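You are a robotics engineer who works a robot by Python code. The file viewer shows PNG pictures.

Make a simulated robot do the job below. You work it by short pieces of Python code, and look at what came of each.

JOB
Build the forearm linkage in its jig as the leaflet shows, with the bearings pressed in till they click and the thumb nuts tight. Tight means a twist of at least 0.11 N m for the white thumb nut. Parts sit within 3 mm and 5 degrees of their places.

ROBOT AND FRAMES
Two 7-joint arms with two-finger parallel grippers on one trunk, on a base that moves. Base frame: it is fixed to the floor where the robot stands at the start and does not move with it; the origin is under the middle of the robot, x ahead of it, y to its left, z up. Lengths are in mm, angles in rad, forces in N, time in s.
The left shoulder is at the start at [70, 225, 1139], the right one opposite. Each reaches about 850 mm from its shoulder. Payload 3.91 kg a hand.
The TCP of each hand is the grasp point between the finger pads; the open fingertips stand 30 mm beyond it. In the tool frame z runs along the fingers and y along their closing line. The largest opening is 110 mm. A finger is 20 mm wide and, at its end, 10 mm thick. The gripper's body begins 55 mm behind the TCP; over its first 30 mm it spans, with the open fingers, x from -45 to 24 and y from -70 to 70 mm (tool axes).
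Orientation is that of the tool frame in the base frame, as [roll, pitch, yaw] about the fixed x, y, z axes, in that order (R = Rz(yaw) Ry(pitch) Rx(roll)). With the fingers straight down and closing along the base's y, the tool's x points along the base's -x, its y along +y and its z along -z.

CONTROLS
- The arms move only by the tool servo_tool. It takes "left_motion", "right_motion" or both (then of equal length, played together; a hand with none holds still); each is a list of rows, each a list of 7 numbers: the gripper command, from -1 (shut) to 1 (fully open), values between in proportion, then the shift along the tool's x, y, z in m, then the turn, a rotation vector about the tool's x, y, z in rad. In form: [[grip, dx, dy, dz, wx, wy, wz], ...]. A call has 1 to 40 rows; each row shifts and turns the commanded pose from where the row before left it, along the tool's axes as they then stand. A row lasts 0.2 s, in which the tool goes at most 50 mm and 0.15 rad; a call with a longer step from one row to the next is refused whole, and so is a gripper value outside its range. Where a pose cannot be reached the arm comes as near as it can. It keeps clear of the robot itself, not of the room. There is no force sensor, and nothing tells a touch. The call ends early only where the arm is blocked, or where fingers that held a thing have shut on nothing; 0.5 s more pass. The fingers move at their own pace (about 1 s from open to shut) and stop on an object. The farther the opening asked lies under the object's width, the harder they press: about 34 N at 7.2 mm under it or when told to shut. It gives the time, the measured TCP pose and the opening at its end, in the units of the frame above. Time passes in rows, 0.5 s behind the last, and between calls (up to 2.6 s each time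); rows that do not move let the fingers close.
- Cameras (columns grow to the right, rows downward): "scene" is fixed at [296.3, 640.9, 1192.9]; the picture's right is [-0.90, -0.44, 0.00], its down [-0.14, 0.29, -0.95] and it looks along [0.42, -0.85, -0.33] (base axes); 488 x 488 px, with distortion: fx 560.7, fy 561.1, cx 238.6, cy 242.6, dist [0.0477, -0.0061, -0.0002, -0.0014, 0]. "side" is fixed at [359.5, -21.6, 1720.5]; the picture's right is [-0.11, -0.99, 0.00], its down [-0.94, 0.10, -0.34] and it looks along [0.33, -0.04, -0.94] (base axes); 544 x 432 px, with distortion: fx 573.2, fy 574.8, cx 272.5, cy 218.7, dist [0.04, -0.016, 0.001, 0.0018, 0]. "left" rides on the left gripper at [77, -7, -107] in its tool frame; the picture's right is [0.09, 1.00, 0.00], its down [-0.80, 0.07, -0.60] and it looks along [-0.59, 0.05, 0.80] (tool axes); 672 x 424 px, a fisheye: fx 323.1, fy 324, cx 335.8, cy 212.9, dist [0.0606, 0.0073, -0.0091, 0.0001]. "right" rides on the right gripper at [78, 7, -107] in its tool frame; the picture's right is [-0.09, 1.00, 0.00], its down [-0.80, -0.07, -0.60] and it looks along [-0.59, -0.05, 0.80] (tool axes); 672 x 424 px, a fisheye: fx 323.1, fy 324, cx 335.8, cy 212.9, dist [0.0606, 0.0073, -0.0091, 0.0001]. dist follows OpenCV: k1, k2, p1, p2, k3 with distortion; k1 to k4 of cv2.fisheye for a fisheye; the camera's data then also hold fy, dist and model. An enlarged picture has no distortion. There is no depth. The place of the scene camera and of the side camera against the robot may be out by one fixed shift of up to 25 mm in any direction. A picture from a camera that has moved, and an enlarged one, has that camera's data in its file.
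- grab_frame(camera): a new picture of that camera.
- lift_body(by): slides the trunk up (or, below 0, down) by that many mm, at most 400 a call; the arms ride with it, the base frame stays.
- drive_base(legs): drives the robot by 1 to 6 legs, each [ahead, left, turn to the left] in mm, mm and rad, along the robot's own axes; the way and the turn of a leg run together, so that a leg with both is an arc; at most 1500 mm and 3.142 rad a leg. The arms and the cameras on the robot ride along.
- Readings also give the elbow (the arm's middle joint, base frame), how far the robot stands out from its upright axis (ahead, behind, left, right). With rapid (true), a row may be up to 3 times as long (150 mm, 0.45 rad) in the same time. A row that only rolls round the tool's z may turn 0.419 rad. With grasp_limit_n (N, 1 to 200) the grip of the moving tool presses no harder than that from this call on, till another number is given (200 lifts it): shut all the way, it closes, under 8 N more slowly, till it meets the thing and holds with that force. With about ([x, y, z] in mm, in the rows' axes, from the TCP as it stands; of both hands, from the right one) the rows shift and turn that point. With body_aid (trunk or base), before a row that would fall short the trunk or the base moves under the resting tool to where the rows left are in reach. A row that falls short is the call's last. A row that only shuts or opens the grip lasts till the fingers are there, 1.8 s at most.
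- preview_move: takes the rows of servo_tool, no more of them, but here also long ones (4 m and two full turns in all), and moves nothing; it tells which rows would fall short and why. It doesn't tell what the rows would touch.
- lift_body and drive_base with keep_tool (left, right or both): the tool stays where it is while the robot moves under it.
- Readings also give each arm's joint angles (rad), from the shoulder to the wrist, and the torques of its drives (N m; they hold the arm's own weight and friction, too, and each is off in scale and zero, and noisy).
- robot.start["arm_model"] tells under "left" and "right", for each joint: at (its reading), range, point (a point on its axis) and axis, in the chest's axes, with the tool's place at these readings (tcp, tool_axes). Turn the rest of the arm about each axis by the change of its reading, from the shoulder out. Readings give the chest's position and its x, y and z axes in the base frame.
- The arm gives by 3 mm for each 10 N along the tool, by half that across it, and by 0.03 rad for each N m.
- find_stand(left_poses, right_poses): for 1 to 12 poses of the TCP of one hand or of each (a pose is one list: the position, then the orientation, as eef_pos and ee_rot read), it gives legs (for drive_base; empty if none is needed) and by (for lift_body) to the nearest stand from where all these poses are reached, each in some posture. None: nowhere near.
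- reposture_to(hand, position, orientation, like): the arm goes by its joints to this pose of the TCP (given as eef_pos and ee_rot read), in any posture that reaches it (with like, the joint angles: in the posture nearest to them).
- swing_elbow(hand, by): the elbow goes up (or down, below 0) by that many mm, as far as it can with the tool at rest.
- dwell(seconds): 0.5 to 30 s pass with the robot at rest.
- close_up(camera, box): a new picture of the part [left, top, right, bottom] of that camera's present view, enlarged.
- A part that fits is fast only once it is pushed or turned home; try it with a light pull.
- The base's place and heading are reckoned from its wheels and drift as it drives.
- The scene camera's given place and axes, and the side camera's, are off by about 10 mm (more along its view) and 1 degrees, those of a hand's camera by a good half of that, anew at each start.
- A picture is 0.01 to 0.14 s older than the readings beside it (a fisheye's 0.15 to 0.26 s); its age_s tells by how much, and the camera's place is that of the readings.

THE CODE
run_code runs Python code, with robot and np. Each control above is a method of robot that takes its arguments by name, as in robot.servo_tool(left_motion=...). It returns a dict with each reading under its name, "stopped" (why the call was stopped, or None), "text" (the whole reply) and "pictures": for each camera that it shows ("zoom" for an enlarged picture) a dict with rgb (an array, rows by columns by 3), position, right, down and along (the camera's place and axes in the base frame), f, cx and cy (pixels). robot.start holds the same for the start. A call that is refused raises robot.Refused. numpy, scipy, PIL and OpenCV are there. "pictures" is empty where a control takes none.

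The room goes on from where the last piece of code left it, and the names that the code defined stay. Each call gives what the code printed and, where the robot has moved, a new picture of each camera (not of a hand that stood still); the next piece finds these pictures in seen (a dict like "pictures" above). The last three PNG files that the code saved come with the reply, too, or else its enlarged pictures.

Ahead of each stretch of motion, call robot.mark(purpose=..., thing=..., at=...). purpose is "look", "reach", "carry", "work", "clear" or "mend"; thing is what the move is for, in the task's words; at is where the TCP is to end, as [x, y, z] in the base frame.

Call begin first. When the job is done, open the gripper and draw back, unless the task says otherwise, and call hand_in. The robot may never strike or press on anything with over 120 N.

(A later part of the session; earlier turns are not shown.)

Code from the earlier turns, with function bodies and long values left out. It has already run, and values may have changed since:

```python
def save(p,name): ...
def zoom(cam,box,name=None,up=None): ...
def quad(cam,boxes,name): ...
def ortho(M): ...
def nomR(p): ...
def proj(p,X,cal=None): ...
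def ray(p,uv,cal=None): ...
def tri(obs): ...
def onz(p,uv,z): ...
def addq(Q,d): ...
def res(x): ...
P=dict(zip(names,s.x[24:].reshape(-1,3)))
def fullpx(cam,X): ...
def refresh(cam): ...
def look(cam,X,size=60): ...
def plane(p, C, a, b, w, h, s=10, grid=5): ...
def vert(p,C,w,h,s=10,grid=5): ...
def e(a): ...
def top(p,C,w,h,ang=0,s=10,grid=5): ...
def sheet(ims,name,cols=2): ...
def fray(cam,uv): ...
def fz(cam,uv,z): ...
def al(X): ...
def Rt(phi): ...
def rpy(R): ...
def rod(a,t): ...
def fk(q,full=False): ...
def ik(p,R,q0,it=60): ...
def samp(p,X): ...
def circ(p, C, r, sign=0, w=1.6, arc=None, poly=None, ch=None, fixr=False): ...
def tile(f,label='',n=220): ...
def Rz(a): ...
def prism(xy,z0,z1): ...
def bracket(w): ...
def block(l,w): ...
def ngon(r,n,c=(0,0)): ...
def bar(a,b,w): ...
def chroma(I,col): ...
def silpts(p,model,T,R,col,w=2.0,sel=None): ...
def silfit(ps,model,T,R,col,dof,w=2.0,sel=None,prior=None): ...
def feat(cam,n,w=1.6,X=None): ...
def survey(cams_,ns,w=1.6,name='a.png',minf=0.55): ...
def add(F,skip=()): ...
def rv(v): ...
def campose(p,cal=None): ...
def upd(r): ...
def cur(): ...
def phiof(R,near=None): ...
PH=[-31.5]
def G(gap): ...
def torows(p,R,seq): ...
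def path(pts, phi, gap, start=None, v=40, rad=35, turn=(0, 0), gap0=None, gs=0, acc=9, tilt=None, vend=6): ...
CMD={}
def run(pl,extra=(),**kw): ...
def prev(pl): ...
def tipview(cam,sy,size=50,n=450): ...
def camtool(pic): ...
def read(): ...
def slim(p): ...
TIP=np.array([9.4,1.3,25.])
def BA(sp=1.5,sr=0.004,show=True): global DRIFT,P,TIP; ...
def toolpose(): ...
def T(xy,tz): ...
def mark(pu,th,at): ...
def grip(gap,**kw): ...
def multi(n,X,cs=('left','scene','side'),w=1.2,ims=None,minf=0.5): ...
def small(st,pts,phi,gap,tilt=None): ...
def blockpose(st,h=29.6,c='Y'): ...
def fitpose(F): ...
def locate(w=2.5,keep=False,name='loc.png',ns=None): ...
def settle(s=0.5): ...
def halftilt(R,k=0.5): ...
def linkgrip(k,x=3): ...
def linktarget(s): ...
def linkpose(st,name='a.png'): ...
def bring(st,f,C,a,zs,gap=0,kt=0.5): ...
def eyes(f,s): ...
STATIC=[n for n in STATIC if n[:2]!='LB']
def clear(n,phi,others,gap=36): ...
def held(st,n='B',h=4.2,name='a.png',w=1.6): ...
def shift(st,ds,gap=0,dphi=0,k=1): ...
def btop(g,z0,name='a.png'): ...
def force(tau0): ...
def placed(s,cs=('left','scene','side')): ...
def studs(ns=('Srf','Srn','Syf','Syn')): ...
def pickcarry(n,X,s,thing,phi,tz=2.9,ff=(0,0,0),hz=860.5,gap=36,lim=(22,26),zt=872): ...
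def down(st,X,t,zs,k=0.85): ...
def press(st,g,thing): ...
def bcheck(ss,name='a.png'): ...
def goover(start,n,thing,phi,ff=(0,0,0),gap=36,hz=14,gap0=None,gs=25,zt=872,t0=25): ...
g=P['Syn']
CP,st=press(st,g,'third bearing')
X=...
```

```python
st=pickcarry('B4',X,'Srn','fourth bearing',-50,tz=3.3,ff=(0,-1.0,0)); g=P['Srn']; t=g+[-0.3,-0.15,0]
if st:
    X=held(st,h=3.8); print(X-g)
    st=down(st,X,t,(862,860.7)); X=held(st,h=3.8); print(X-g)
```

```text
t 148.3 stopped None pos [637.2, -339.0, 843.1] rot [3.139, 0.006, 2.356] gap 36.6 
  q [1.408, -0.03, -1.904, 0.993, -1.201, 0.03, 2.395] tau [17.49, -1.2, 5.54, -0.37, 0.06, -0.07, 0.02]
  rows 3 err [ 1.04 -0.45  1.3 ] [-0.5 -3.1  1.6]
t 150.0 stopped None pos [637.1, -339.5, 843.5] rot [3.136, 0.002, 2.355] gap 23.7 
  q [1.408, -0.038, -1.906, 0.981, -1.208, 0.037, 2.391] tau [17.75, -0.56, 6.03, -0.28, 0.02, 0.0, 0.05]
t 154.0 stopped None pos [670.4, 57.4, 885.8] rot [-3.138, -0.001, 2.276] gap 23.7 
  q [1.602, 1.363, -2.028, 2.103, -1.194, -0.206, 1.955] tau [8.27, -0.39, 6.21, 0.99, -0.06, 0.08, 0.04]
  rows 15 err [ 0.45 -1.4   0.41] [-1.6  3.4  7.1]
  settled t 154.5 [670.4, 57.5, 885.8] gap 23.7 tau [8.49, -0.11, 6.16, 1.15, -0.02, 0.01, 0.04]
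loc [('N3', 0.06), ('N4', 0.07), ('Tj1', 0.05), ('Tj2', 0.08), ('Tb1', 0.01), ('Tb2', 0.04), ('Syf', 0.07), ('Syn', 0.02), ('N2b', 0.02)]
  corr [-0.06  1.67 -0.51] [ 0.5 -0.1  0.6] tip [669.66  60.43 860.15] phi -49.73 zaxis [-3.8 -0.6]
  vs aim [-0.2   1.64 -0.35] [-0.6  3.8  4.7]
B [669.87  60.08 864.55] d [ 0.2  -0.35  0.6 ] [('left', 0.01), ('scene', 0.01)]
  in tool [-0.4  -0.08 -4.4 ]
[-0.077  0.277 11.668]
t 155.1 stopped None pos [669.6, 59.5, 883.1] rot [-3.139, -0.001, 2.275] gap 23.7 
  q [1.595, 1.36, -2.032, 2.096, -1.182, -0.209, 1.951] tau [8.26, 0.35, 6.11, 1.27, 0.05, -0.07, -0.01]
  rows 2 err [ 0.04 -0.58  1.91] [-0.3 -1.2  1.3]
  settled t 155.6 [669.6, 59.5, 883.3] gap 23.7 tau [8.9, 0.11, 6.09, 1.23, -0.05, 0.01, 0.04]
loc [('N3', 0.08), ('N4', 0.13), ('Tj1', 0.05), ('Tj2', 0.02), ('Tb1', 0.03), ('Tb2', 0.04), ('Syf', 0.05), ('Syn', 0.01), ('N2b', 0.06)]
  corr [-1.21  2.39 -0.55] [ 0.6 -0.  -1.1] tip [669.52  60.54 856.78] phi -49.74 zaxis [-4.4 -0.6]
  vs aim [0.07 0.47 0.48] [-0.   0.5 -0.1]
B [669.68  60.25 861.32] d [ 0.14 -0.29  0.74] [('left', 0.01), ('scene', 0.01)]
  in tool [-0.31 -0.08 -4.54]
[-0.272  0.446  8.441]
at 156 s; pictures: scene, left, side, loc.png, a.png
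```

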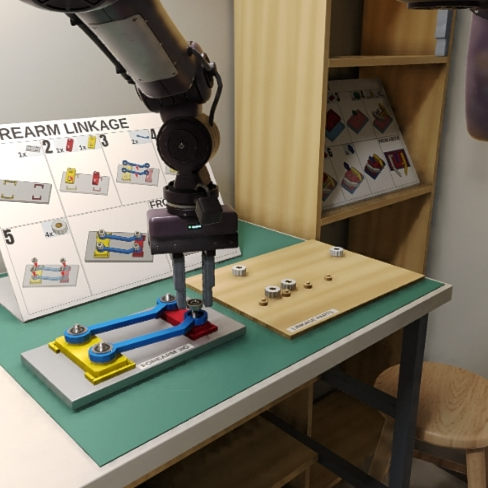

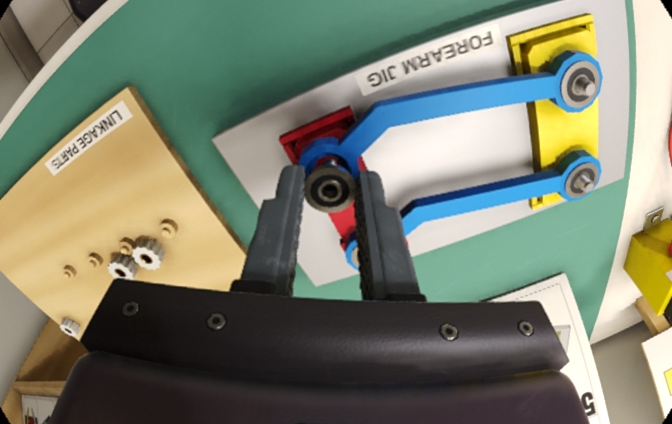

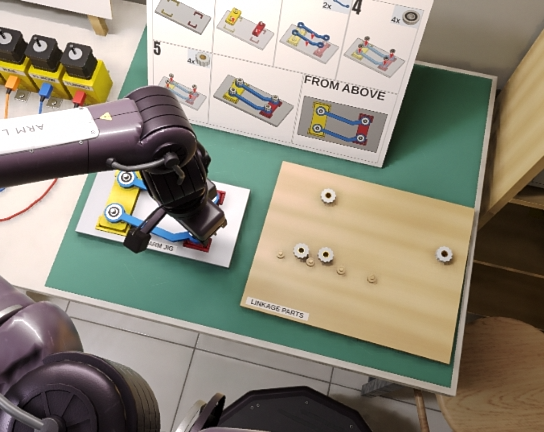

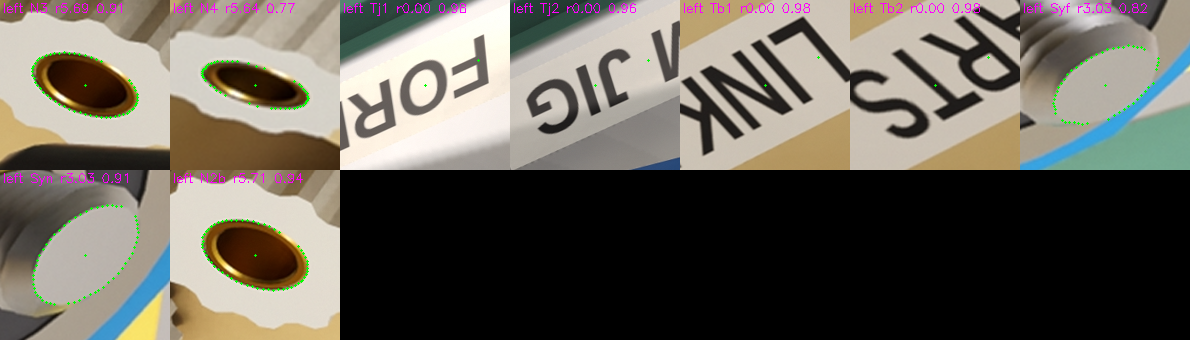

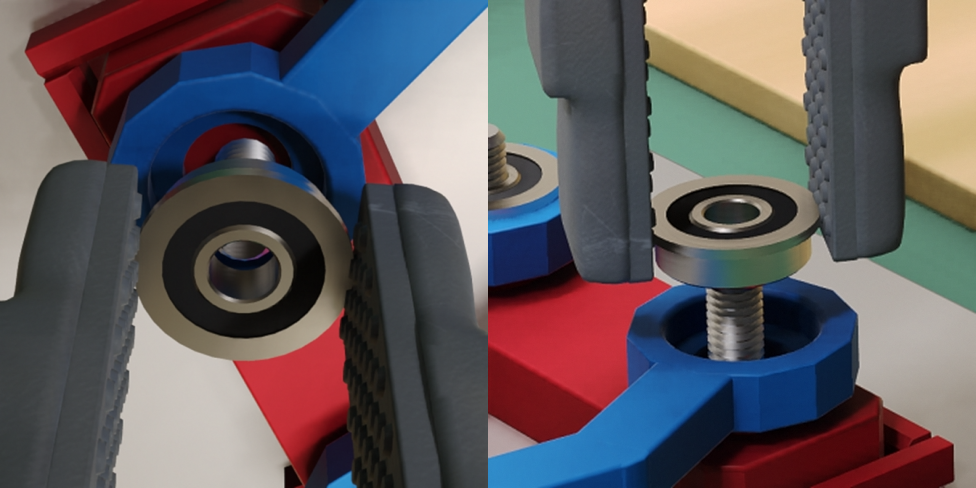

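```python
st=down(st,X,t,(859.8,858,855,852.5,851),0.85); X=held(st,h=4.45); print(X-g); multi('Srn',g); placed('n')
if abs(X[2]-851)<0.8 and np.linalg.norm((X-t)[:2])<0.8:
    d=(t-X)*0.7; r=run(shift(st,[[d[0],d[1],849.5-X[2]]]),grasp_limit_n=8); settle(); st=locate(name=None); X=held(st,h=4.45,name='b.png'); print(X-g); multi('Srn',g); placed('n')
```

```text
t 156.9 stopped None pos [669.2, 56.9, 872.0] rot [-3.139, -0.001, 2.275] gap 23.7 
  q [1.567, 1.342, -2.04, 2.077, -1.148, -0.223, 1.943] tau [8.34, 0.57, 6.03, 1.46, 0.07, -0.05, 0.0]
  rows 5 err [-0.41 -3.15  0.65] [-0.3 -1.7  1.5]
  settled t 157.4 [669.2, 57.0, 872.0] gap 23.7 tau [8.91, 0.73, 6.0, 1.36, -0.13, 0.03, 0.06]
loc [('N4', 0.08), ('Tj1', 0.03), ('Tj2', 0.06), ('Tb1', 0.02), ('Tb2', 0.02), ('Syf', 0.14), ('Syn', 0.03), ('N2b', 0.06), ('Srn', 0.42)]
  corr [-0.69  2.08 -0.41] [-1.  -0.6 -0.1] tip [669.32  59.72 845.87] phi -49.73 zaxis [-3.8 -0.8]
  vs aim [-0.19 -0.31 -0.59] [-0.2 -0.5  0.1]
B single left [669.56  59.36 850.32] [ 0.22 -0.36  0.  ]
  in tool [-0.42 -0.06 -4.45]
[-0.389 -0.442 -2.56 ]
Srn [669.8   59.39 852.93] d [-0.15 -0.41  0.05] [('left', 0.05), ('scene', 0.05)]
[89, 20, 37, 6, 87, 13] 0.36
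Syn [-0.26 -0.21 -9.32]
Srn [-1.04 -0.35 -9.32]
t 158.1 stopped None pos [669.2, 56.9, 871.6] rot [-3.137, -0.001, 2.275] gap 24.0 
  q [1.566, 1.342, -2.04, 2.077, -1.147, -0.223, 1.943] tau [8.07, 0.67, 5.75, 1.43, 0.02, -0.01, 0.01]
  rows 1 err [-0.28 -3.04  1.66] [-1.4  0.3  1.4]
  settled t 158.6 [669.2, 56.9, 871.5] gap 24.0 tau [8.3, 0.78, 5.64, 1.38, -0.11, 0.04, 0.02]
loc [('N4', 0.08), ('Tj1', 0.04), ('Tj2', 0.06), ('Tb1', 0.02), ('Tb2', 0.02), ('Syf', 0.12), ('Syn', 0.03), ('N2b', 0.06)]
  corr [-0.73  2.04 -0.41] [-0.9 -0.7 -0.1] tip [669.23  59.64 845.36] phi -49.73 zaxis [-4.2 -1. ]
  vs aim [-0.15 -0.27  0.31] [-0.2  0.4  0. ]
B single left [669.48  59.28 849.81] [ 0.23 -0.36  0.  ]
  in tool [-0.43 -0.06 -4.45]
[-0.473 -0.519 -3.066]
Srn single left [669.8   59.41 852.88] [-0.16 -0.4   0.  ]
[86, 22, 37, 6, 87, 13] 0.37
Syn [-0.25 -0.2  -9.31]
Srn [-1.04 -0.34 -9.31]
at 159 s; pictures: scene, left, side, a.png, b.png
```

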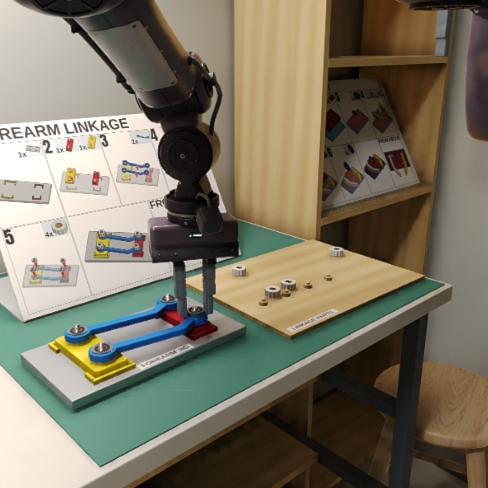

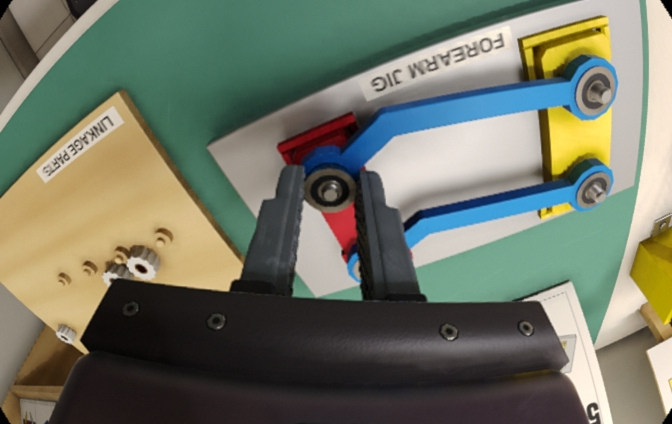

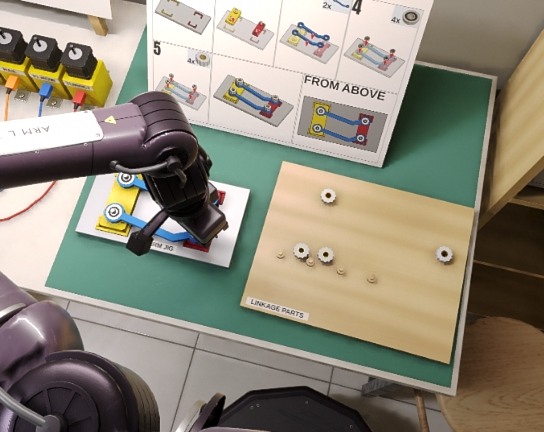

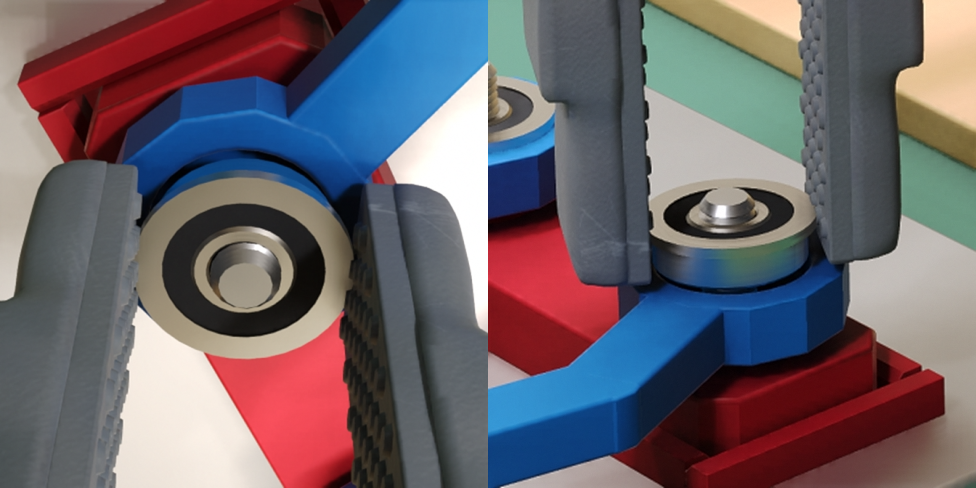

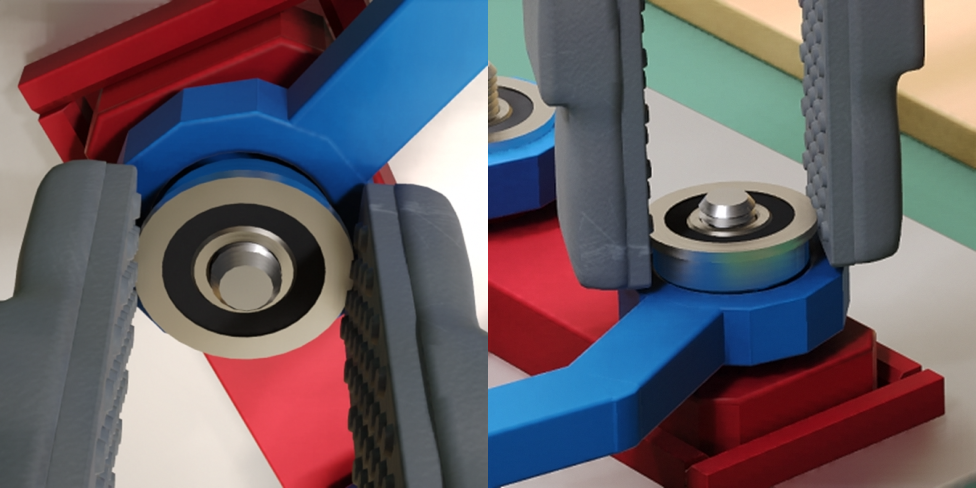

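```python
P['Srn']=np.array([669.8,59.4,852.88]); g=P['Srn']
r=run(shift(st,[[-0.4,0.1,-0.2]])); grip(30); settle()
st=locate(name=None); zz=btop(g,846); studs(); placed('n');
```

```text
t 158.9 stopped None pos [669.2, 56.9, 871.5] rot [-3.137, -0.001, 2.275] gap 24.0 
  q [1.566, 1.342, -2.04, 2.077, -1.147, -0.223, 1.943] tau [8.27, 0.8, 5.84, 1.31, -0.17, 0.08, 0.02]
  rows 1 err [ 0.27 -2.87  1.45] [-1.2 -0.1  1.3]
t 159.7 stopped None pos [668.3, 57.1, 871.2] rot [3.139, 0.002, 2.273] gap 29.8 
  q [1.566, 1.344, -2.04, 2.082, -1.148, -0.234, 1.948] tau [8.41, -0.18, 5.95, 0.98, -0.03, 0.0, 0.03]
  settled t 160.2 [668.6, 57.0, 871.2] gap 29.8 tau [8.69, 0.08, 5.96, 1.24, -0.02, -0.04, 0.02]
loc [('N4', 0.1), ('Tj1', 0.04), ('Tj2', 0.03), ('Tb1', 0.04), ('Tb2', 0.03), ('Syf', 0.06), ('Syn', 0.03), ('N2b', 0.07), ('Srn', 0.11)]
  corr [-0.72  1.42 -1.16] [-0.5 -0.8  0.8] tip [668.86  60.15 845.54] phi -49.73 zaxis [1.9 2.9]
  vs aim [-0.12  0.3   0.37] [ 3.9 -6.1 -0. ]
left bearing top z 846.37 frac 1.00
scene bearing top z 846.47 frac 0.78
  tri [  0.004   0.151 846.532]
Srf single scene [727.84  37.68 852.88] [-0.23  0.03  0.  ]
Srn [669.68  59.42 852.84] d [-0.12  0.02 -0.04] [('left', 0.04), ('scene', 0.04)]
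Syf [777.78 169.05 852.9 ] d [-0.03  0.03  0.02] [('left', 0.03), ('scene', 0.03)]
Syn [719.49 190.85 852.91] d [-0.    0.    0.03] [('left', 0.0), ('scene', 0.05), ('side', 0.05)]
[89, 92, 38, 23, 87, 12] 0.24
Syn [-0.17  0.03 -9.27]
Srn [-0.04  0.04 -9.27]
at 160 s; pictures: scene, left, side, a.png
```

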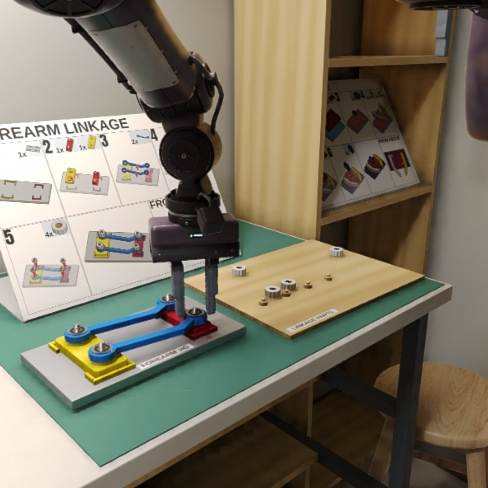

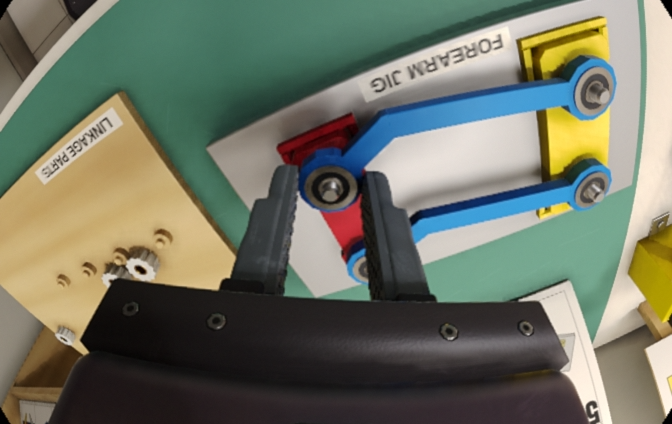

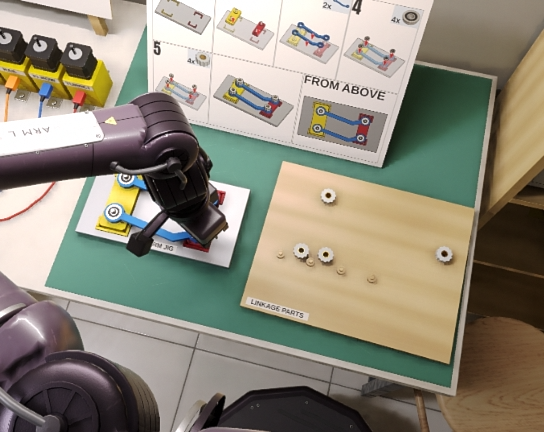

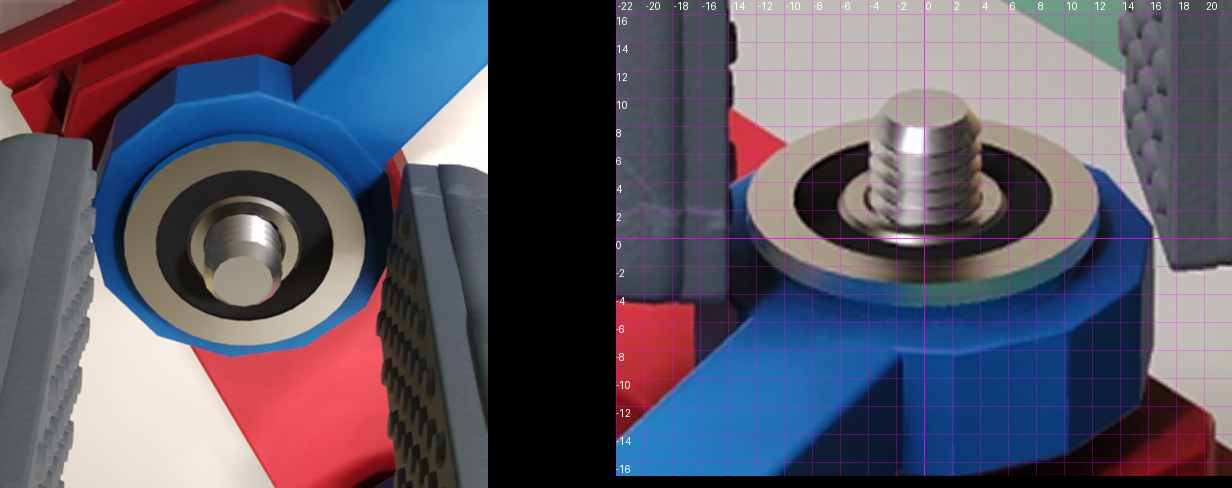

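```python
g=P['Srn']; CP,st=press(st,g,'fourth bearing')
def lobes(X,c='side'):
    v=look(c,X,140 if c=='side' else 50); th=np.radians(np.arange(0,360,1.)); D=np.stack([np.cos(th),np.sin(th),0*th],1)
    I,ok=samp(v,X+D[:,None]*np.array([11.7,11.9,12.1])[None,:,None]); b=I[...,2].mean(1); z=(b*np.exp(12j*th)).mean()
    return (np.degrees(np.angle(z))/12)%30,abs(z)
print([(n,lobes(P[n])) for n in('N1','N2b','N3','N4')])
if (st[0]+st[1][:,2]*TIP[2])[2]<846.0:
    lb=lobes(P['N1'])[0]; ph=lb+15-30*np.round((lb+15+45)/30); print(ph)
    X=goover(CP,'N1','first thumb nut',ph,ff=(0,1,0),gap0=14.5,gs=14,hz=19); studs(); bcheck(['Srn','Srf','Syn','Syf']); print(lobes(X,'left'))
```

```text
t 160.9 stopped None pos [669.8, 55.9, 874.6] rot [3.136, 0.002, 2.276] gap 29.8 
  q [1.573, 1.344, -2.033, 2.086, -1.162, -0.227, 1.953] tau [8.95, -0.1, 6.22, 1.47, -0.15, 0.06, 0.07]
  rows 1 err [ 0.12 -3.52 -0.29] [ 0.3 -4.4  2.4]
t 162.0 stopped None pos [669.7, 55.6, 874.6] rot [3.139, -0.001, 2.277] gap 14.9 
  q [1.573, 1.342, -2.032, 2.082, -1.164, -0.222, 1.953] tau [8.46, -0.05, 6.16, 1.18, -0.15, 0.08, 0.1]
t 163.1 stopped None pos [668.9, 56.9, 871.1] rot [3.135, 0.0, 2.273] gap 14.9 
  q [1.555, 1.333, -2.032, 2.068, -1.147, -0.229, 1.943] tau [3.59, -1.24, 2.25, -0.11, 1.18, -0.08, 0.03]
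  rows 5 err [-0.78 -2.52  8.71] [ 2.5 -3.9 -0.6]
  settled t 163.6 [669.0, 56.8, 871.1] gap 14.9 tau [4.47, -1.22, 2.1, -0.09, 1.19, -0.13, 0.02]
  Fz -15.7 F3 [  4.1  -2.5 -22. ] Jz [ 0.28  0.    0.24  0.06  0.   -0.   -0.  ] dt [-4.105 -1.235 -3.96  -1.3    1.275 -0.15  -0.04 ]
loc [('N4', 0.07), ('Tj1', 0.04), ('Tj2', 0.03), ('Tb1', 0.02), ('Tb2', 0.03), ('Syf', 0.01), ('Syn', 0.02), ('N2b', 0.06), ('Srn', 0.07)]
  corr [-0.6   1.96 -1.96] [-0.7  0.5  0. ] tip [669.4   59.09 845.52] phi -49.77 zaxis [0.9 4. ]
  vs aim [-0.3  -0.43  8.02] [ 2.3  0.3 -0.7]
left bearing top z 845.37 frac 0.68
scene bearing top z 845.24 frac 0.46
  tri [  0.045  -0.164 845.148]
[('N1', (np.float64(19.848853553838147), np.float64(28.729719500411868))), ('N2b', (np.float64(0.11853295479356009), np.float64(29.92648619941246))), ('N3', (np.float64(16.337140485387465), np.float64(29.86764775003365))), ('N4', (np.float64(19.117910553105837), np.float64(25.04451543473249)))]
-55.14072152113282
11 every row is in reach
t 166.6 stopped None pos [714.1, -160.0, 857.5] rot [-3.135, 0.004, 2.178] gap 35.8 
  q [1.503, 0.586, -1.937, 1.527, -1.157, -0.04, 2.103] tau [15.97, 0.84, 6.9, -0.03, -0.02, -0.01, 0.03]
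  rows 11 err [-0.68 -1.96 -0.  ] [-7.   3.1 -1.2]
  settled t 167.1 [714.6, -160.0, 857.2] gap 35.8 tau [15.56, -0.05, 6.55, -0.06, 0.06, -0.04, 0.01]
loc [('N1', 0.02), ('N3', 0.01), ('N4', 0.01)]
  corr [-2.08 -0.12 -0.83] [-1.1 -0.3 -0.8] tip [ 714.24 -159.14  832.39] phi -55.22 zaxis [-4.6 -4.9]
  vs aim [-0.43 -0.98 -0.22] [-4.9  4.6 -1.4]
N1 [ 714.77 -159.04  826.65] d [-0.01 -0.   -0.  ] [('left', 0.03), ('scene', 0.01), ('side', 0.02)]
Srf [727.93  37.63 852.88] d [-0.14 -0.03  0.  ] [('scene', 0.03), ('side', 0.03)]
Srn [669.64  59.48 852.92] d [-0.04  0.05  0.04] [('scene', 0.05), ('side', 0.05)]
Syf single scene [777.89 168.98 852.88] [ 0.1  -0.08  0.  ]
Syn single scene [719.6  190.81 852.88] [ 0.11 -0.05  0.  ]
B [669.94  59.18 845.29] d [ 0.3  -0.3   0.09] [('scene', 0.0), ('side', 0.0)]
B [728.23  37.28 845.3 ] d [ 0.29 -0.34  0.1 ] [('scene', 0.01), ('side', 0.01)]
B single scene [719.78 190.51 845.2 ] [ 0.3  -0.34  0.  ]
B single scene [777.9  168.67 845.2 ] [ 0.12 -0.38  0.  ]
(np.float64(19.699076069538982), np.float64(20.210498025388596))
at 167 s; pictures: scene, left, side, b.png, loc.png, a.png
```

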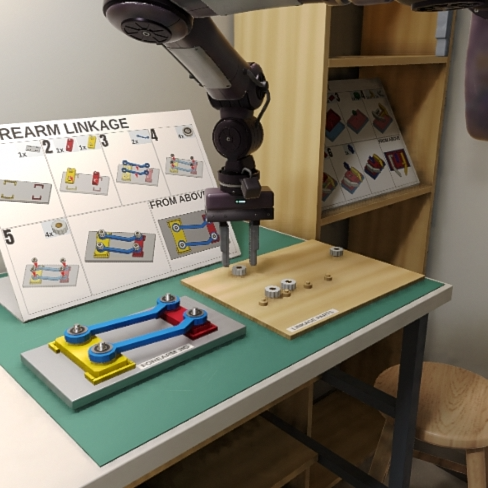

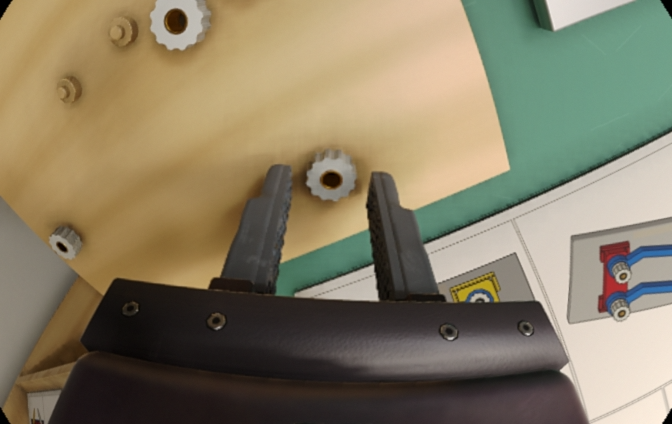

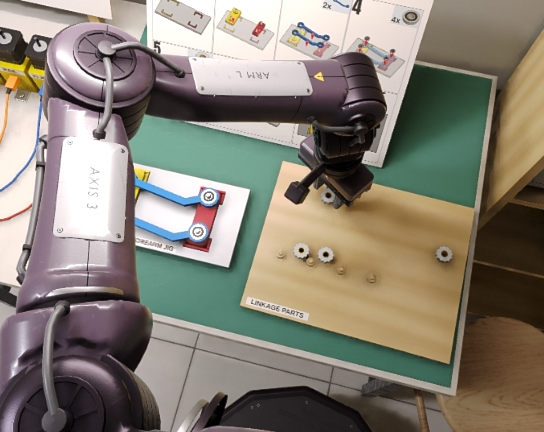

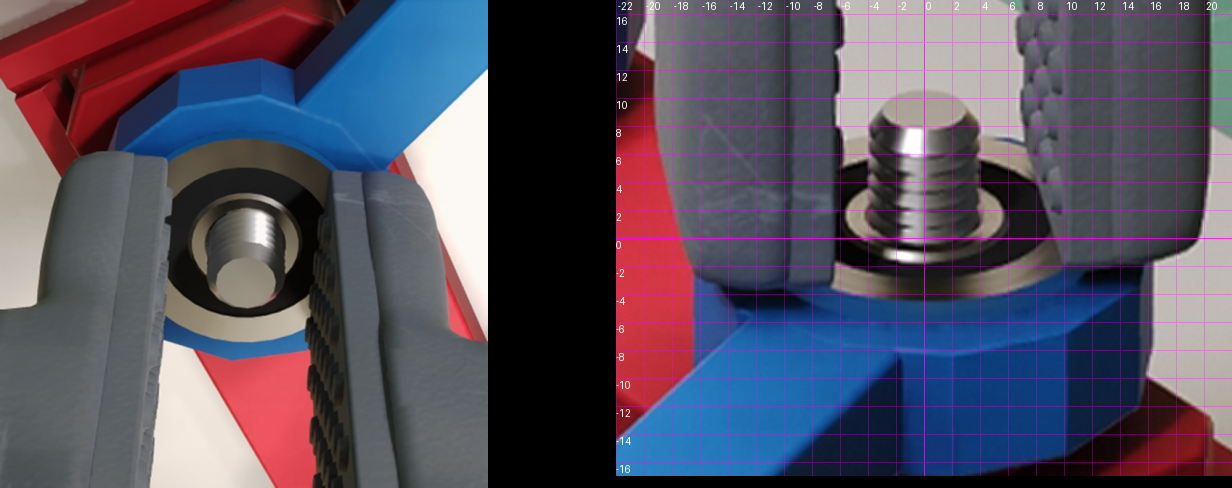

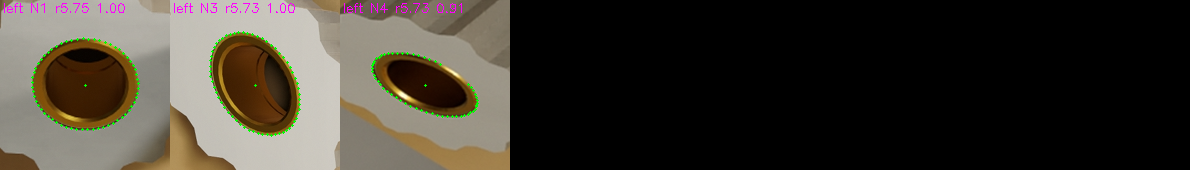

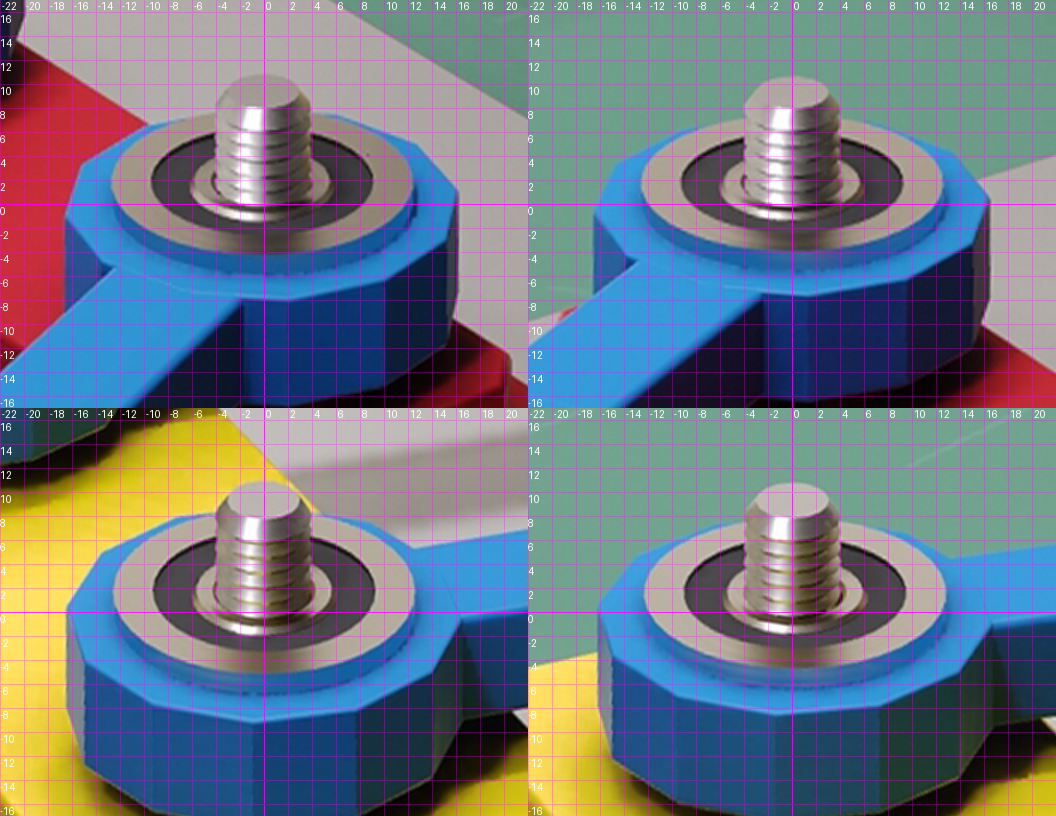

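```python
st=pickcarry('N1',X,'Srf','first thumb nut',-45,tz=4.5,ff=(0,-2.0,0),hz=862.5,zt=874); g=P['Srf']
if st:
    X=held(st,'N',8.6); print(X-g)
    st=down(st,X,g,(868.3,866.7)); X=held(st,'N',8.6); print(X-g)
```

```text
t 168.1 stopped None pos [715.0, -160.6, 843.2] rot [3.138, 0.003, 2.18] gap 35.8 
  q [1.475, 0.572, -1.948, 1.499, -1.134, -0.058, 2.093] tau [15.5, 0.07, 6.82, -0.15, 0.05, 0.07, -0.01]
  rows 3 err [ 0.23 -1.56  0.2 ] [ 2.  -7.   2.2]
t 169.7 stopped None pos [714.7, -161.0, 842.9] rot [3.141, -0.002, 2.18] gap 23.6 
  q [1.473, 0.567, -1.946, 1.494, -1.138, -0.054, 2.093] tau [15.87, -0.03, 6.75, 0.38, -0.05, 0.09, 0.09]
t 172.6 stopped None pos [728.7, 33.6, 889.2] rot [3.134, 0.003, 2.355] gap 23.6 
  q [1.607, 1.215, -1.993, 1.888, -1.196, -0.117, 1.986] tau [10.51, -0.42, 6.78, 0.25, -0.09, 0.0, 0.05]
  rows 10 err [ 0.77 -2.03  1.81] [ 3.2 -7.5 -1.2]
  settled t 173.1 [728.6, 33.9, 889.2] gap 23.6 tau [10.98, 0.08, 6.58, 0.42, -0.01, 0.01, 0.02]
loc [('N3', 0.07), ('N4', 0.02), ('Tb1', 0.04), ('Tb2', 0.02), ('Syf', 0.03), ('N2b', 0.05), ('Srn', 0.09)]
  corr [-0.18  2.68 -0.19] [-1.6 -0.7 -1.9] tip [729.04  36.1  863.13] phi -45.20 zaxis [5.7 3.7]
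  vs aim [0.96 0.38 0.63] [ 3.7 -5.7 -3.4]
N [729.08  35.74 871.95] d [ 0.09 -0.32  0.22] [('left', 0.07), ('scene', 0.07)]
  in tool [-0.29 -0.16 -8.82]
[ 1.147 -1.884 19.067]
t 173.8 stopped None pos [728.2, 36.0, 884.3] rot [3.134, 0.003, 2.355] gap 23.6 
  q [1.595, 1.216, -1.997, 1.888, -1.182, -0.126, 1.983] tau [10.38, -0.7, 6.66, 0.27, 0.06, 0.1, 0.0]
  rows 2 err [ 0.28 -1.61  1.53] [-0.5 -1.8  2.3]
  settled t 174.3 [728.1, 35.9, 884.3] gap 23.6 tau [11.14, -0.1, 6.67, 0.6, -0.03, -0.04, 0.04]
loc [('N3', 0.08), ('N4', 0.03), ('Tb1', 0.02), ('Syf', 0.03), ('N2b', 0.02), ('Srn', 0.07)]
  corr [-0.27  0.89 -0.5 ] [ 0.4 -1.6 -0.3] tip [727.68  37.23 858.32] phi -45.19 zaxis [5.9 3.7]
  vs aim [-0.39 -0.47  0.44] [ 0.1 -0.2  0.1]
N [727.63  36.92 867.27] d [ 0.01 -0.27  0.34] [('left', 0.09), ('scene', 0.09)]
  in tool [-0.2  -0.19 -8.94]
[-0.3   -0.705 14.387]
at 174 s; pictures: scene, left, side, loc.png, a.png
```

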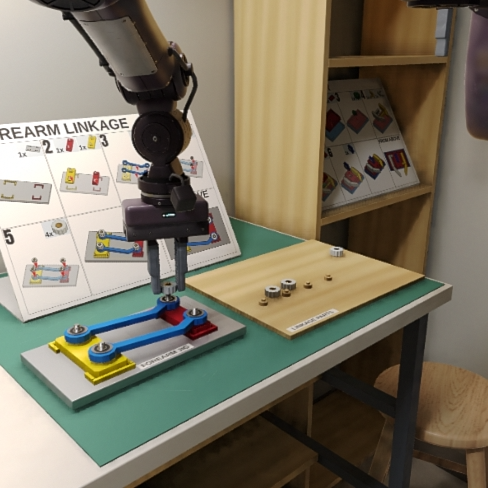

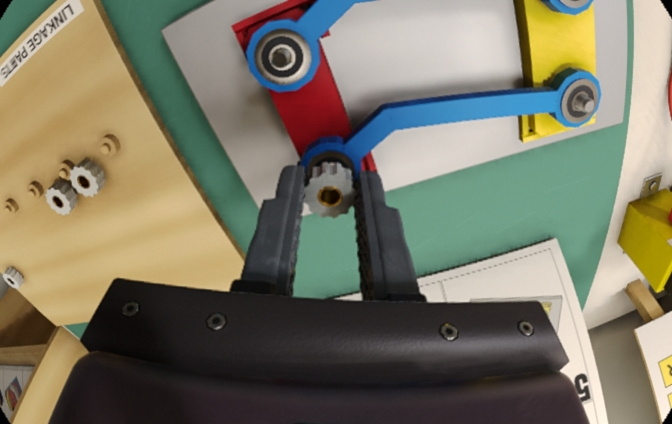

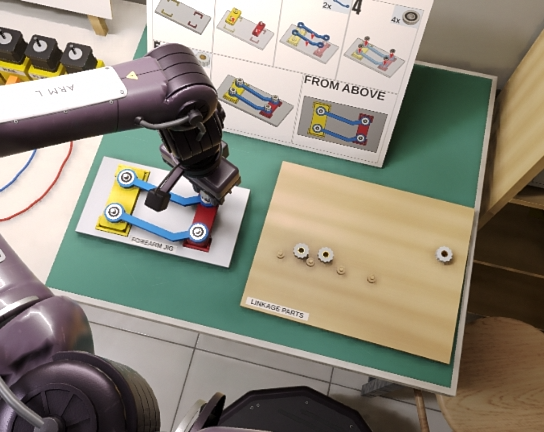

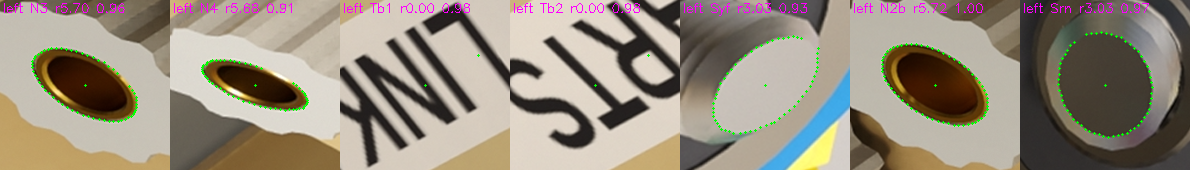

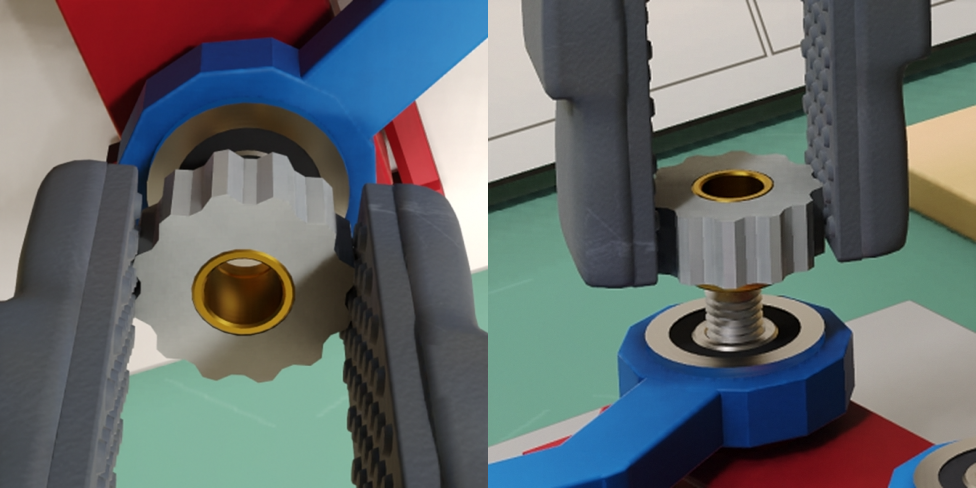

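```python
tau0=np.array([10.8,-0.2,6.66,0.45,0,0,0.03])
d=(g-X)*0.85; r=run(shift(st,[[d[0],d[1],z-X[2]] for z in(866.2,865,863.5)],k=0.6)); settle(); force(tau0); CP=(CMD['p'],CMD['R'])
st=locate(name=None); X=held(st,'N',8.85); print(X-g)
```

```text
t 175.0 stopped None pos [727.2, 35.7, 881.0] rot [-3.139, -0.003, 2.354] gap 23.6 
  q [1.587, 1.211, -1.997, 1.873, -1.173, -0.113, 1.972] tau [10.61, -0.48, 6.68, 0.19, 0.13, 0.0, 0.01]
  rows 3 err [-0.59 -2.04  1.55] [-2.   7.5  1.2]
  settled t 175.5 [727.2, 35.7, 881.0] gap 23.6 tau [10.95, 0.04, 6.91, 0.52, 0.15, -0.02, 0.01]
  Fz 0.6 F3 [-0.   0.1  0.7] Jz [ 0.34 -0.    0.27  0.03  0.   -0.   -0.  ] dt [ 0.15  0.24  0.25  0.07  0.15 -0.02 -0.02]
loc [('N3', 0.06), ('N4', 0.02), ('Tb1', 0.05), ('Syf', 0.02), ('N2b', 0.05), ('Srn', 0.24)]
  corr [-0.9   0.44 -0.67] [-0.8 -1.6  0.2] tip [728.25  37.5  854.54] phi -45.20 zaxis [-3.9  0.3]
  vs aim [ 0.56 -0.24 -0.01] [-2.   7.4 -0.1]
N [728.09  37.16 863.52] d [-0.19 -0.34  0.12] [('left', 0.28), ('scene', 0.28)]
  in tool [-0.1  -0.38 -8.97]
[ 0.155 -0.465 10.636]
at 176 s; pictures: scene, left, side, a.png
```

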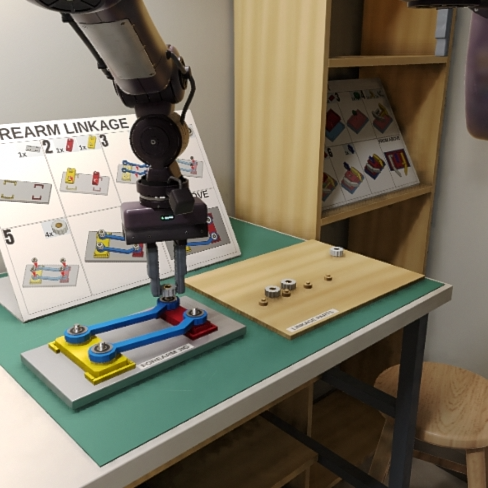

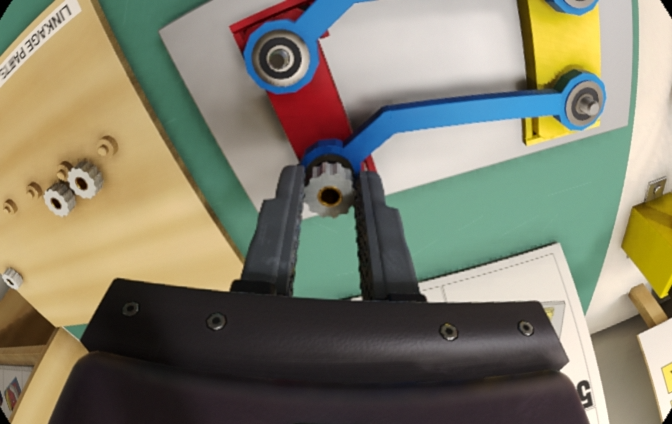

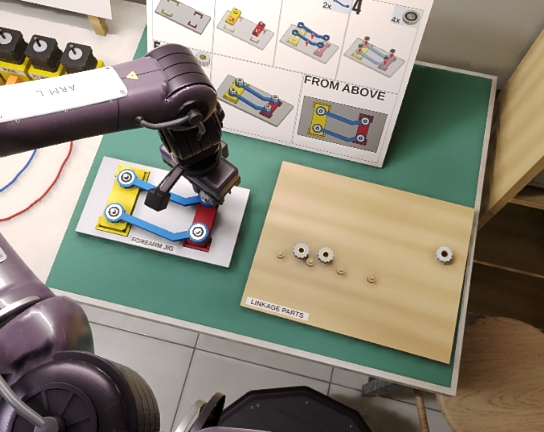

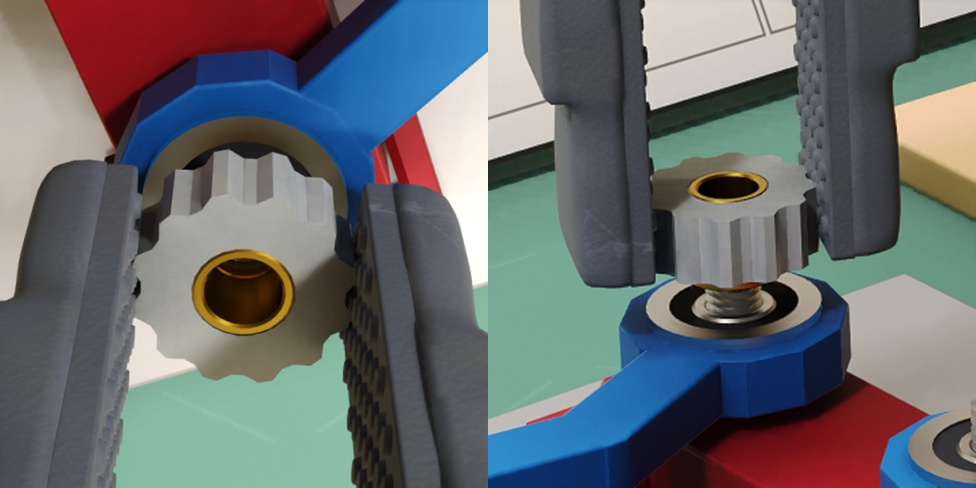

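```python
r=run(shift(st,[[-0.1,0.3,-1.3],[-0.1,0.3,-2.5]])); settle(); force(tau0); CP=(CMD['p'],CMD['R'])
st=locate(name=None); X=held(st,'N',8.85); print(X-g); studs(['Srn','Syf','Syn'])
```

```text
t 176.1 stopped None pos [727.5, 33.9, 878.9] rot [-3.139, -0.001, 2.354] gap 23.6 
  q [1.583, 1.213, -1.998, 1.871, -1.168, -0.115, 1.969] tau [8.81, -0.41, 5.56, 0.32, 0.11, 0.05, -0.02]
  rows 2 err [-0.74 -3.9   1.97] [-1.4 -1.3  1.3]
  settled t 176.6 [727.5, 33.9, 878.9] gap 23.6 tau [9.76, -0.03, 5.43, 0.52, 0.06, 0.0, 0.03]
  Fz -3.6 F3 [-0.5  0.1 -3.1] Jz [ 0.34 -0.    0.27  0.03  0.   -0.   -0.  ] dt [-1.04  0.17 -1.23  0.07  0.06  0.    0.  ]
loc [('N3', 0.03), ('Tb1', 0.01), ('Syf', 0.01), ('N2b', 0.01), ('Srn', 0.52)]
  corr [ 0.67  1.29 -1.35] [ 1.3 -0.6 -0.5] tip [728.26  37.68 853.58] phi -45.21 zaxis [-2.7 -1. ]
  vs aim [ 0.09 -0.09  1.54] [-1.2 -1.2 -0.2]
N [727.95  37.52 862.91] d [-0.34 -0.17  0.48] [('left', 0.26), ('scene', 0.26)]
  in tool [ 0.12 -0.37 -9.33]
[ 0.012 -0.112 10.026]
Srn [670.1   59.26 852.8 ] d [ 0.45 -0.22 -0.08] [('left', 0.03), ('side', 0.03)]
Syf [777.79 169.03 852.91] d [ 0.01 -0.02  0.03] [('left', 0.04), ('scene', 0.03), ('side', 0.03)]
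Syn [719.49 190.84 852.92] d [ 0.   -0.01  0.04] [('scene', 0.05), ('side', 0.05)]
at 177 s; pictures: scene, side, a.png
```

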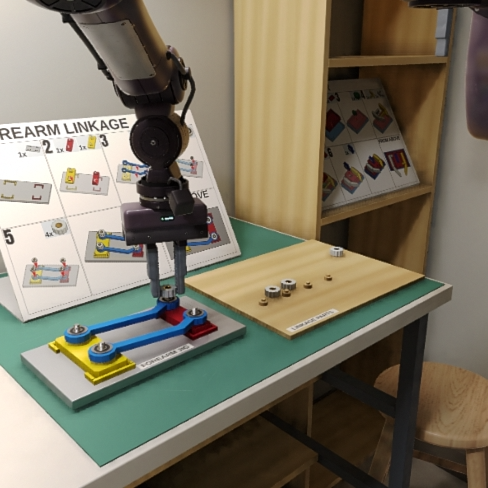

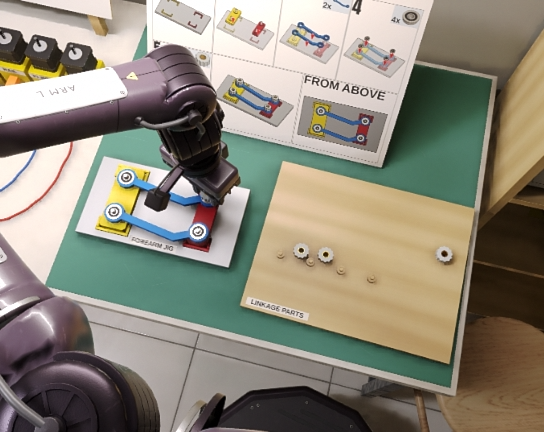

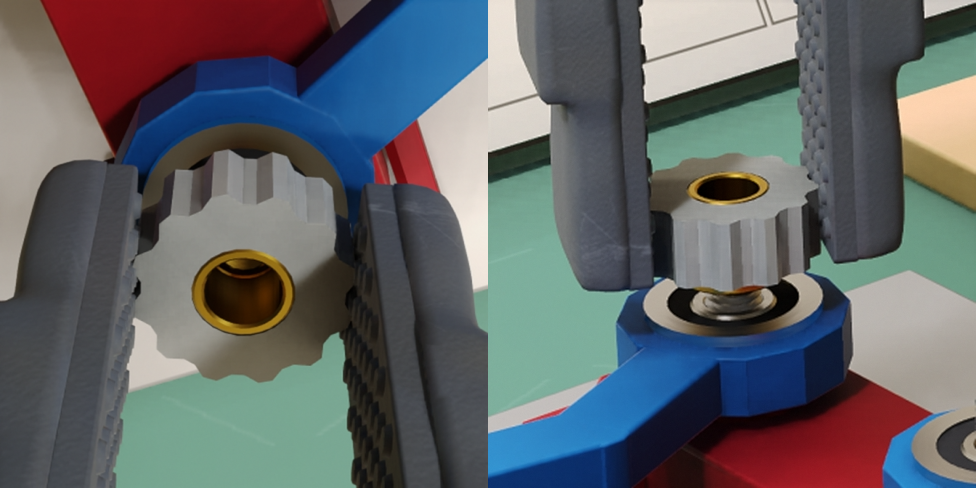

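```python
STATIC=[n for n in STATIC if n not in('Srn','Srf')]
P['Srf']=P['Srf']+[0.45,-0.2,0]; g=P['Srf']
def rollrows(ang,gap,dz=0,step=0.415):
    n=int(np.ceil(abs(ang)/step)); return [[G(gap),0,0,dz/n/1000,0,0,ang/n]]*n
def roll(ang,gap,dz=0,step=0.415,**kw):
    r=upd(robot.servo_tool(left_motion=rollrows(ang,gap,dz,step),**kw)); PH[0]-=np.degrees(ang); CMD.pop('p',None)
    if r['stopped']: print(r['text'])
    return r
ang=np.radians(270); print(robot.preview_move(left_motion=rollrows(ang,0,0.6))['text'])
mark('work','first thumb nut',T(g,849.5))
r=roll(ang,0,0.6,grasp_limit_n=10); settle(); force(tau0)
st=locate(); X=held(st,'N',8.9); print(X-g if X is not None else None); studs(['Srn','Syf','Syn'])
```

```text
every row is in reach
t 179.5 stopped None pos [727.1, 35.2, 878.1] rot [-3.141, -0.001, -2.354] gap 23.9 
  q [1.681, 1.197, -2.122, 1.88, -1.126, -0.096, -2.723] tau [9.92, -0.42, 5.32, 0.7, -0.26, 0.13, 0.07]
  settled t 180.0 [727.1, 35.2, 878.1] gap 23.9 tau [9.57, -0.43, 5.51, 0.59, -0.35, 0.17, 0.06]
  Fz -3.9 F3 [-0.9 -0.3 -2.9] Jz [ 0.33 -0.01  0.27  0.02  0.   -0.    0.  ] dt [-1.23 -0.23 -1.15  0.14 -0.35  0.17  0.03]
loc [('Tj1', 0.0)]
  corr [1.58 0.26 0.3 ] [ 0.1 -0.4 -0.4] tip [728.23  38.03 852.87] phi -314.91 zaxis [-1.6 -3.3]
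N single left [728.55  38.25 861.77] [0.31 0.19 0.  ]
  in tool [-0.35 -0.08 -8.9 ]
[0.165 0.825 8.886]
Srn [670.02  60.38 852.4 ] d [-0.08  1.12 -0.48] [('left', 0.11), ('side', 0.11)]
Syf [777.84 169.03 852.9 ] d [0.04 0.   0.02] [('scene', 0.02), ('side', 0.02)]
Syn [719.53 190.89 852.9 ] d [0.04 0.05 0.02] [('scene', 0.06), ('side', 0.06)]
at 180 s; pictures: scene, left, side, loc.png, a.png
```

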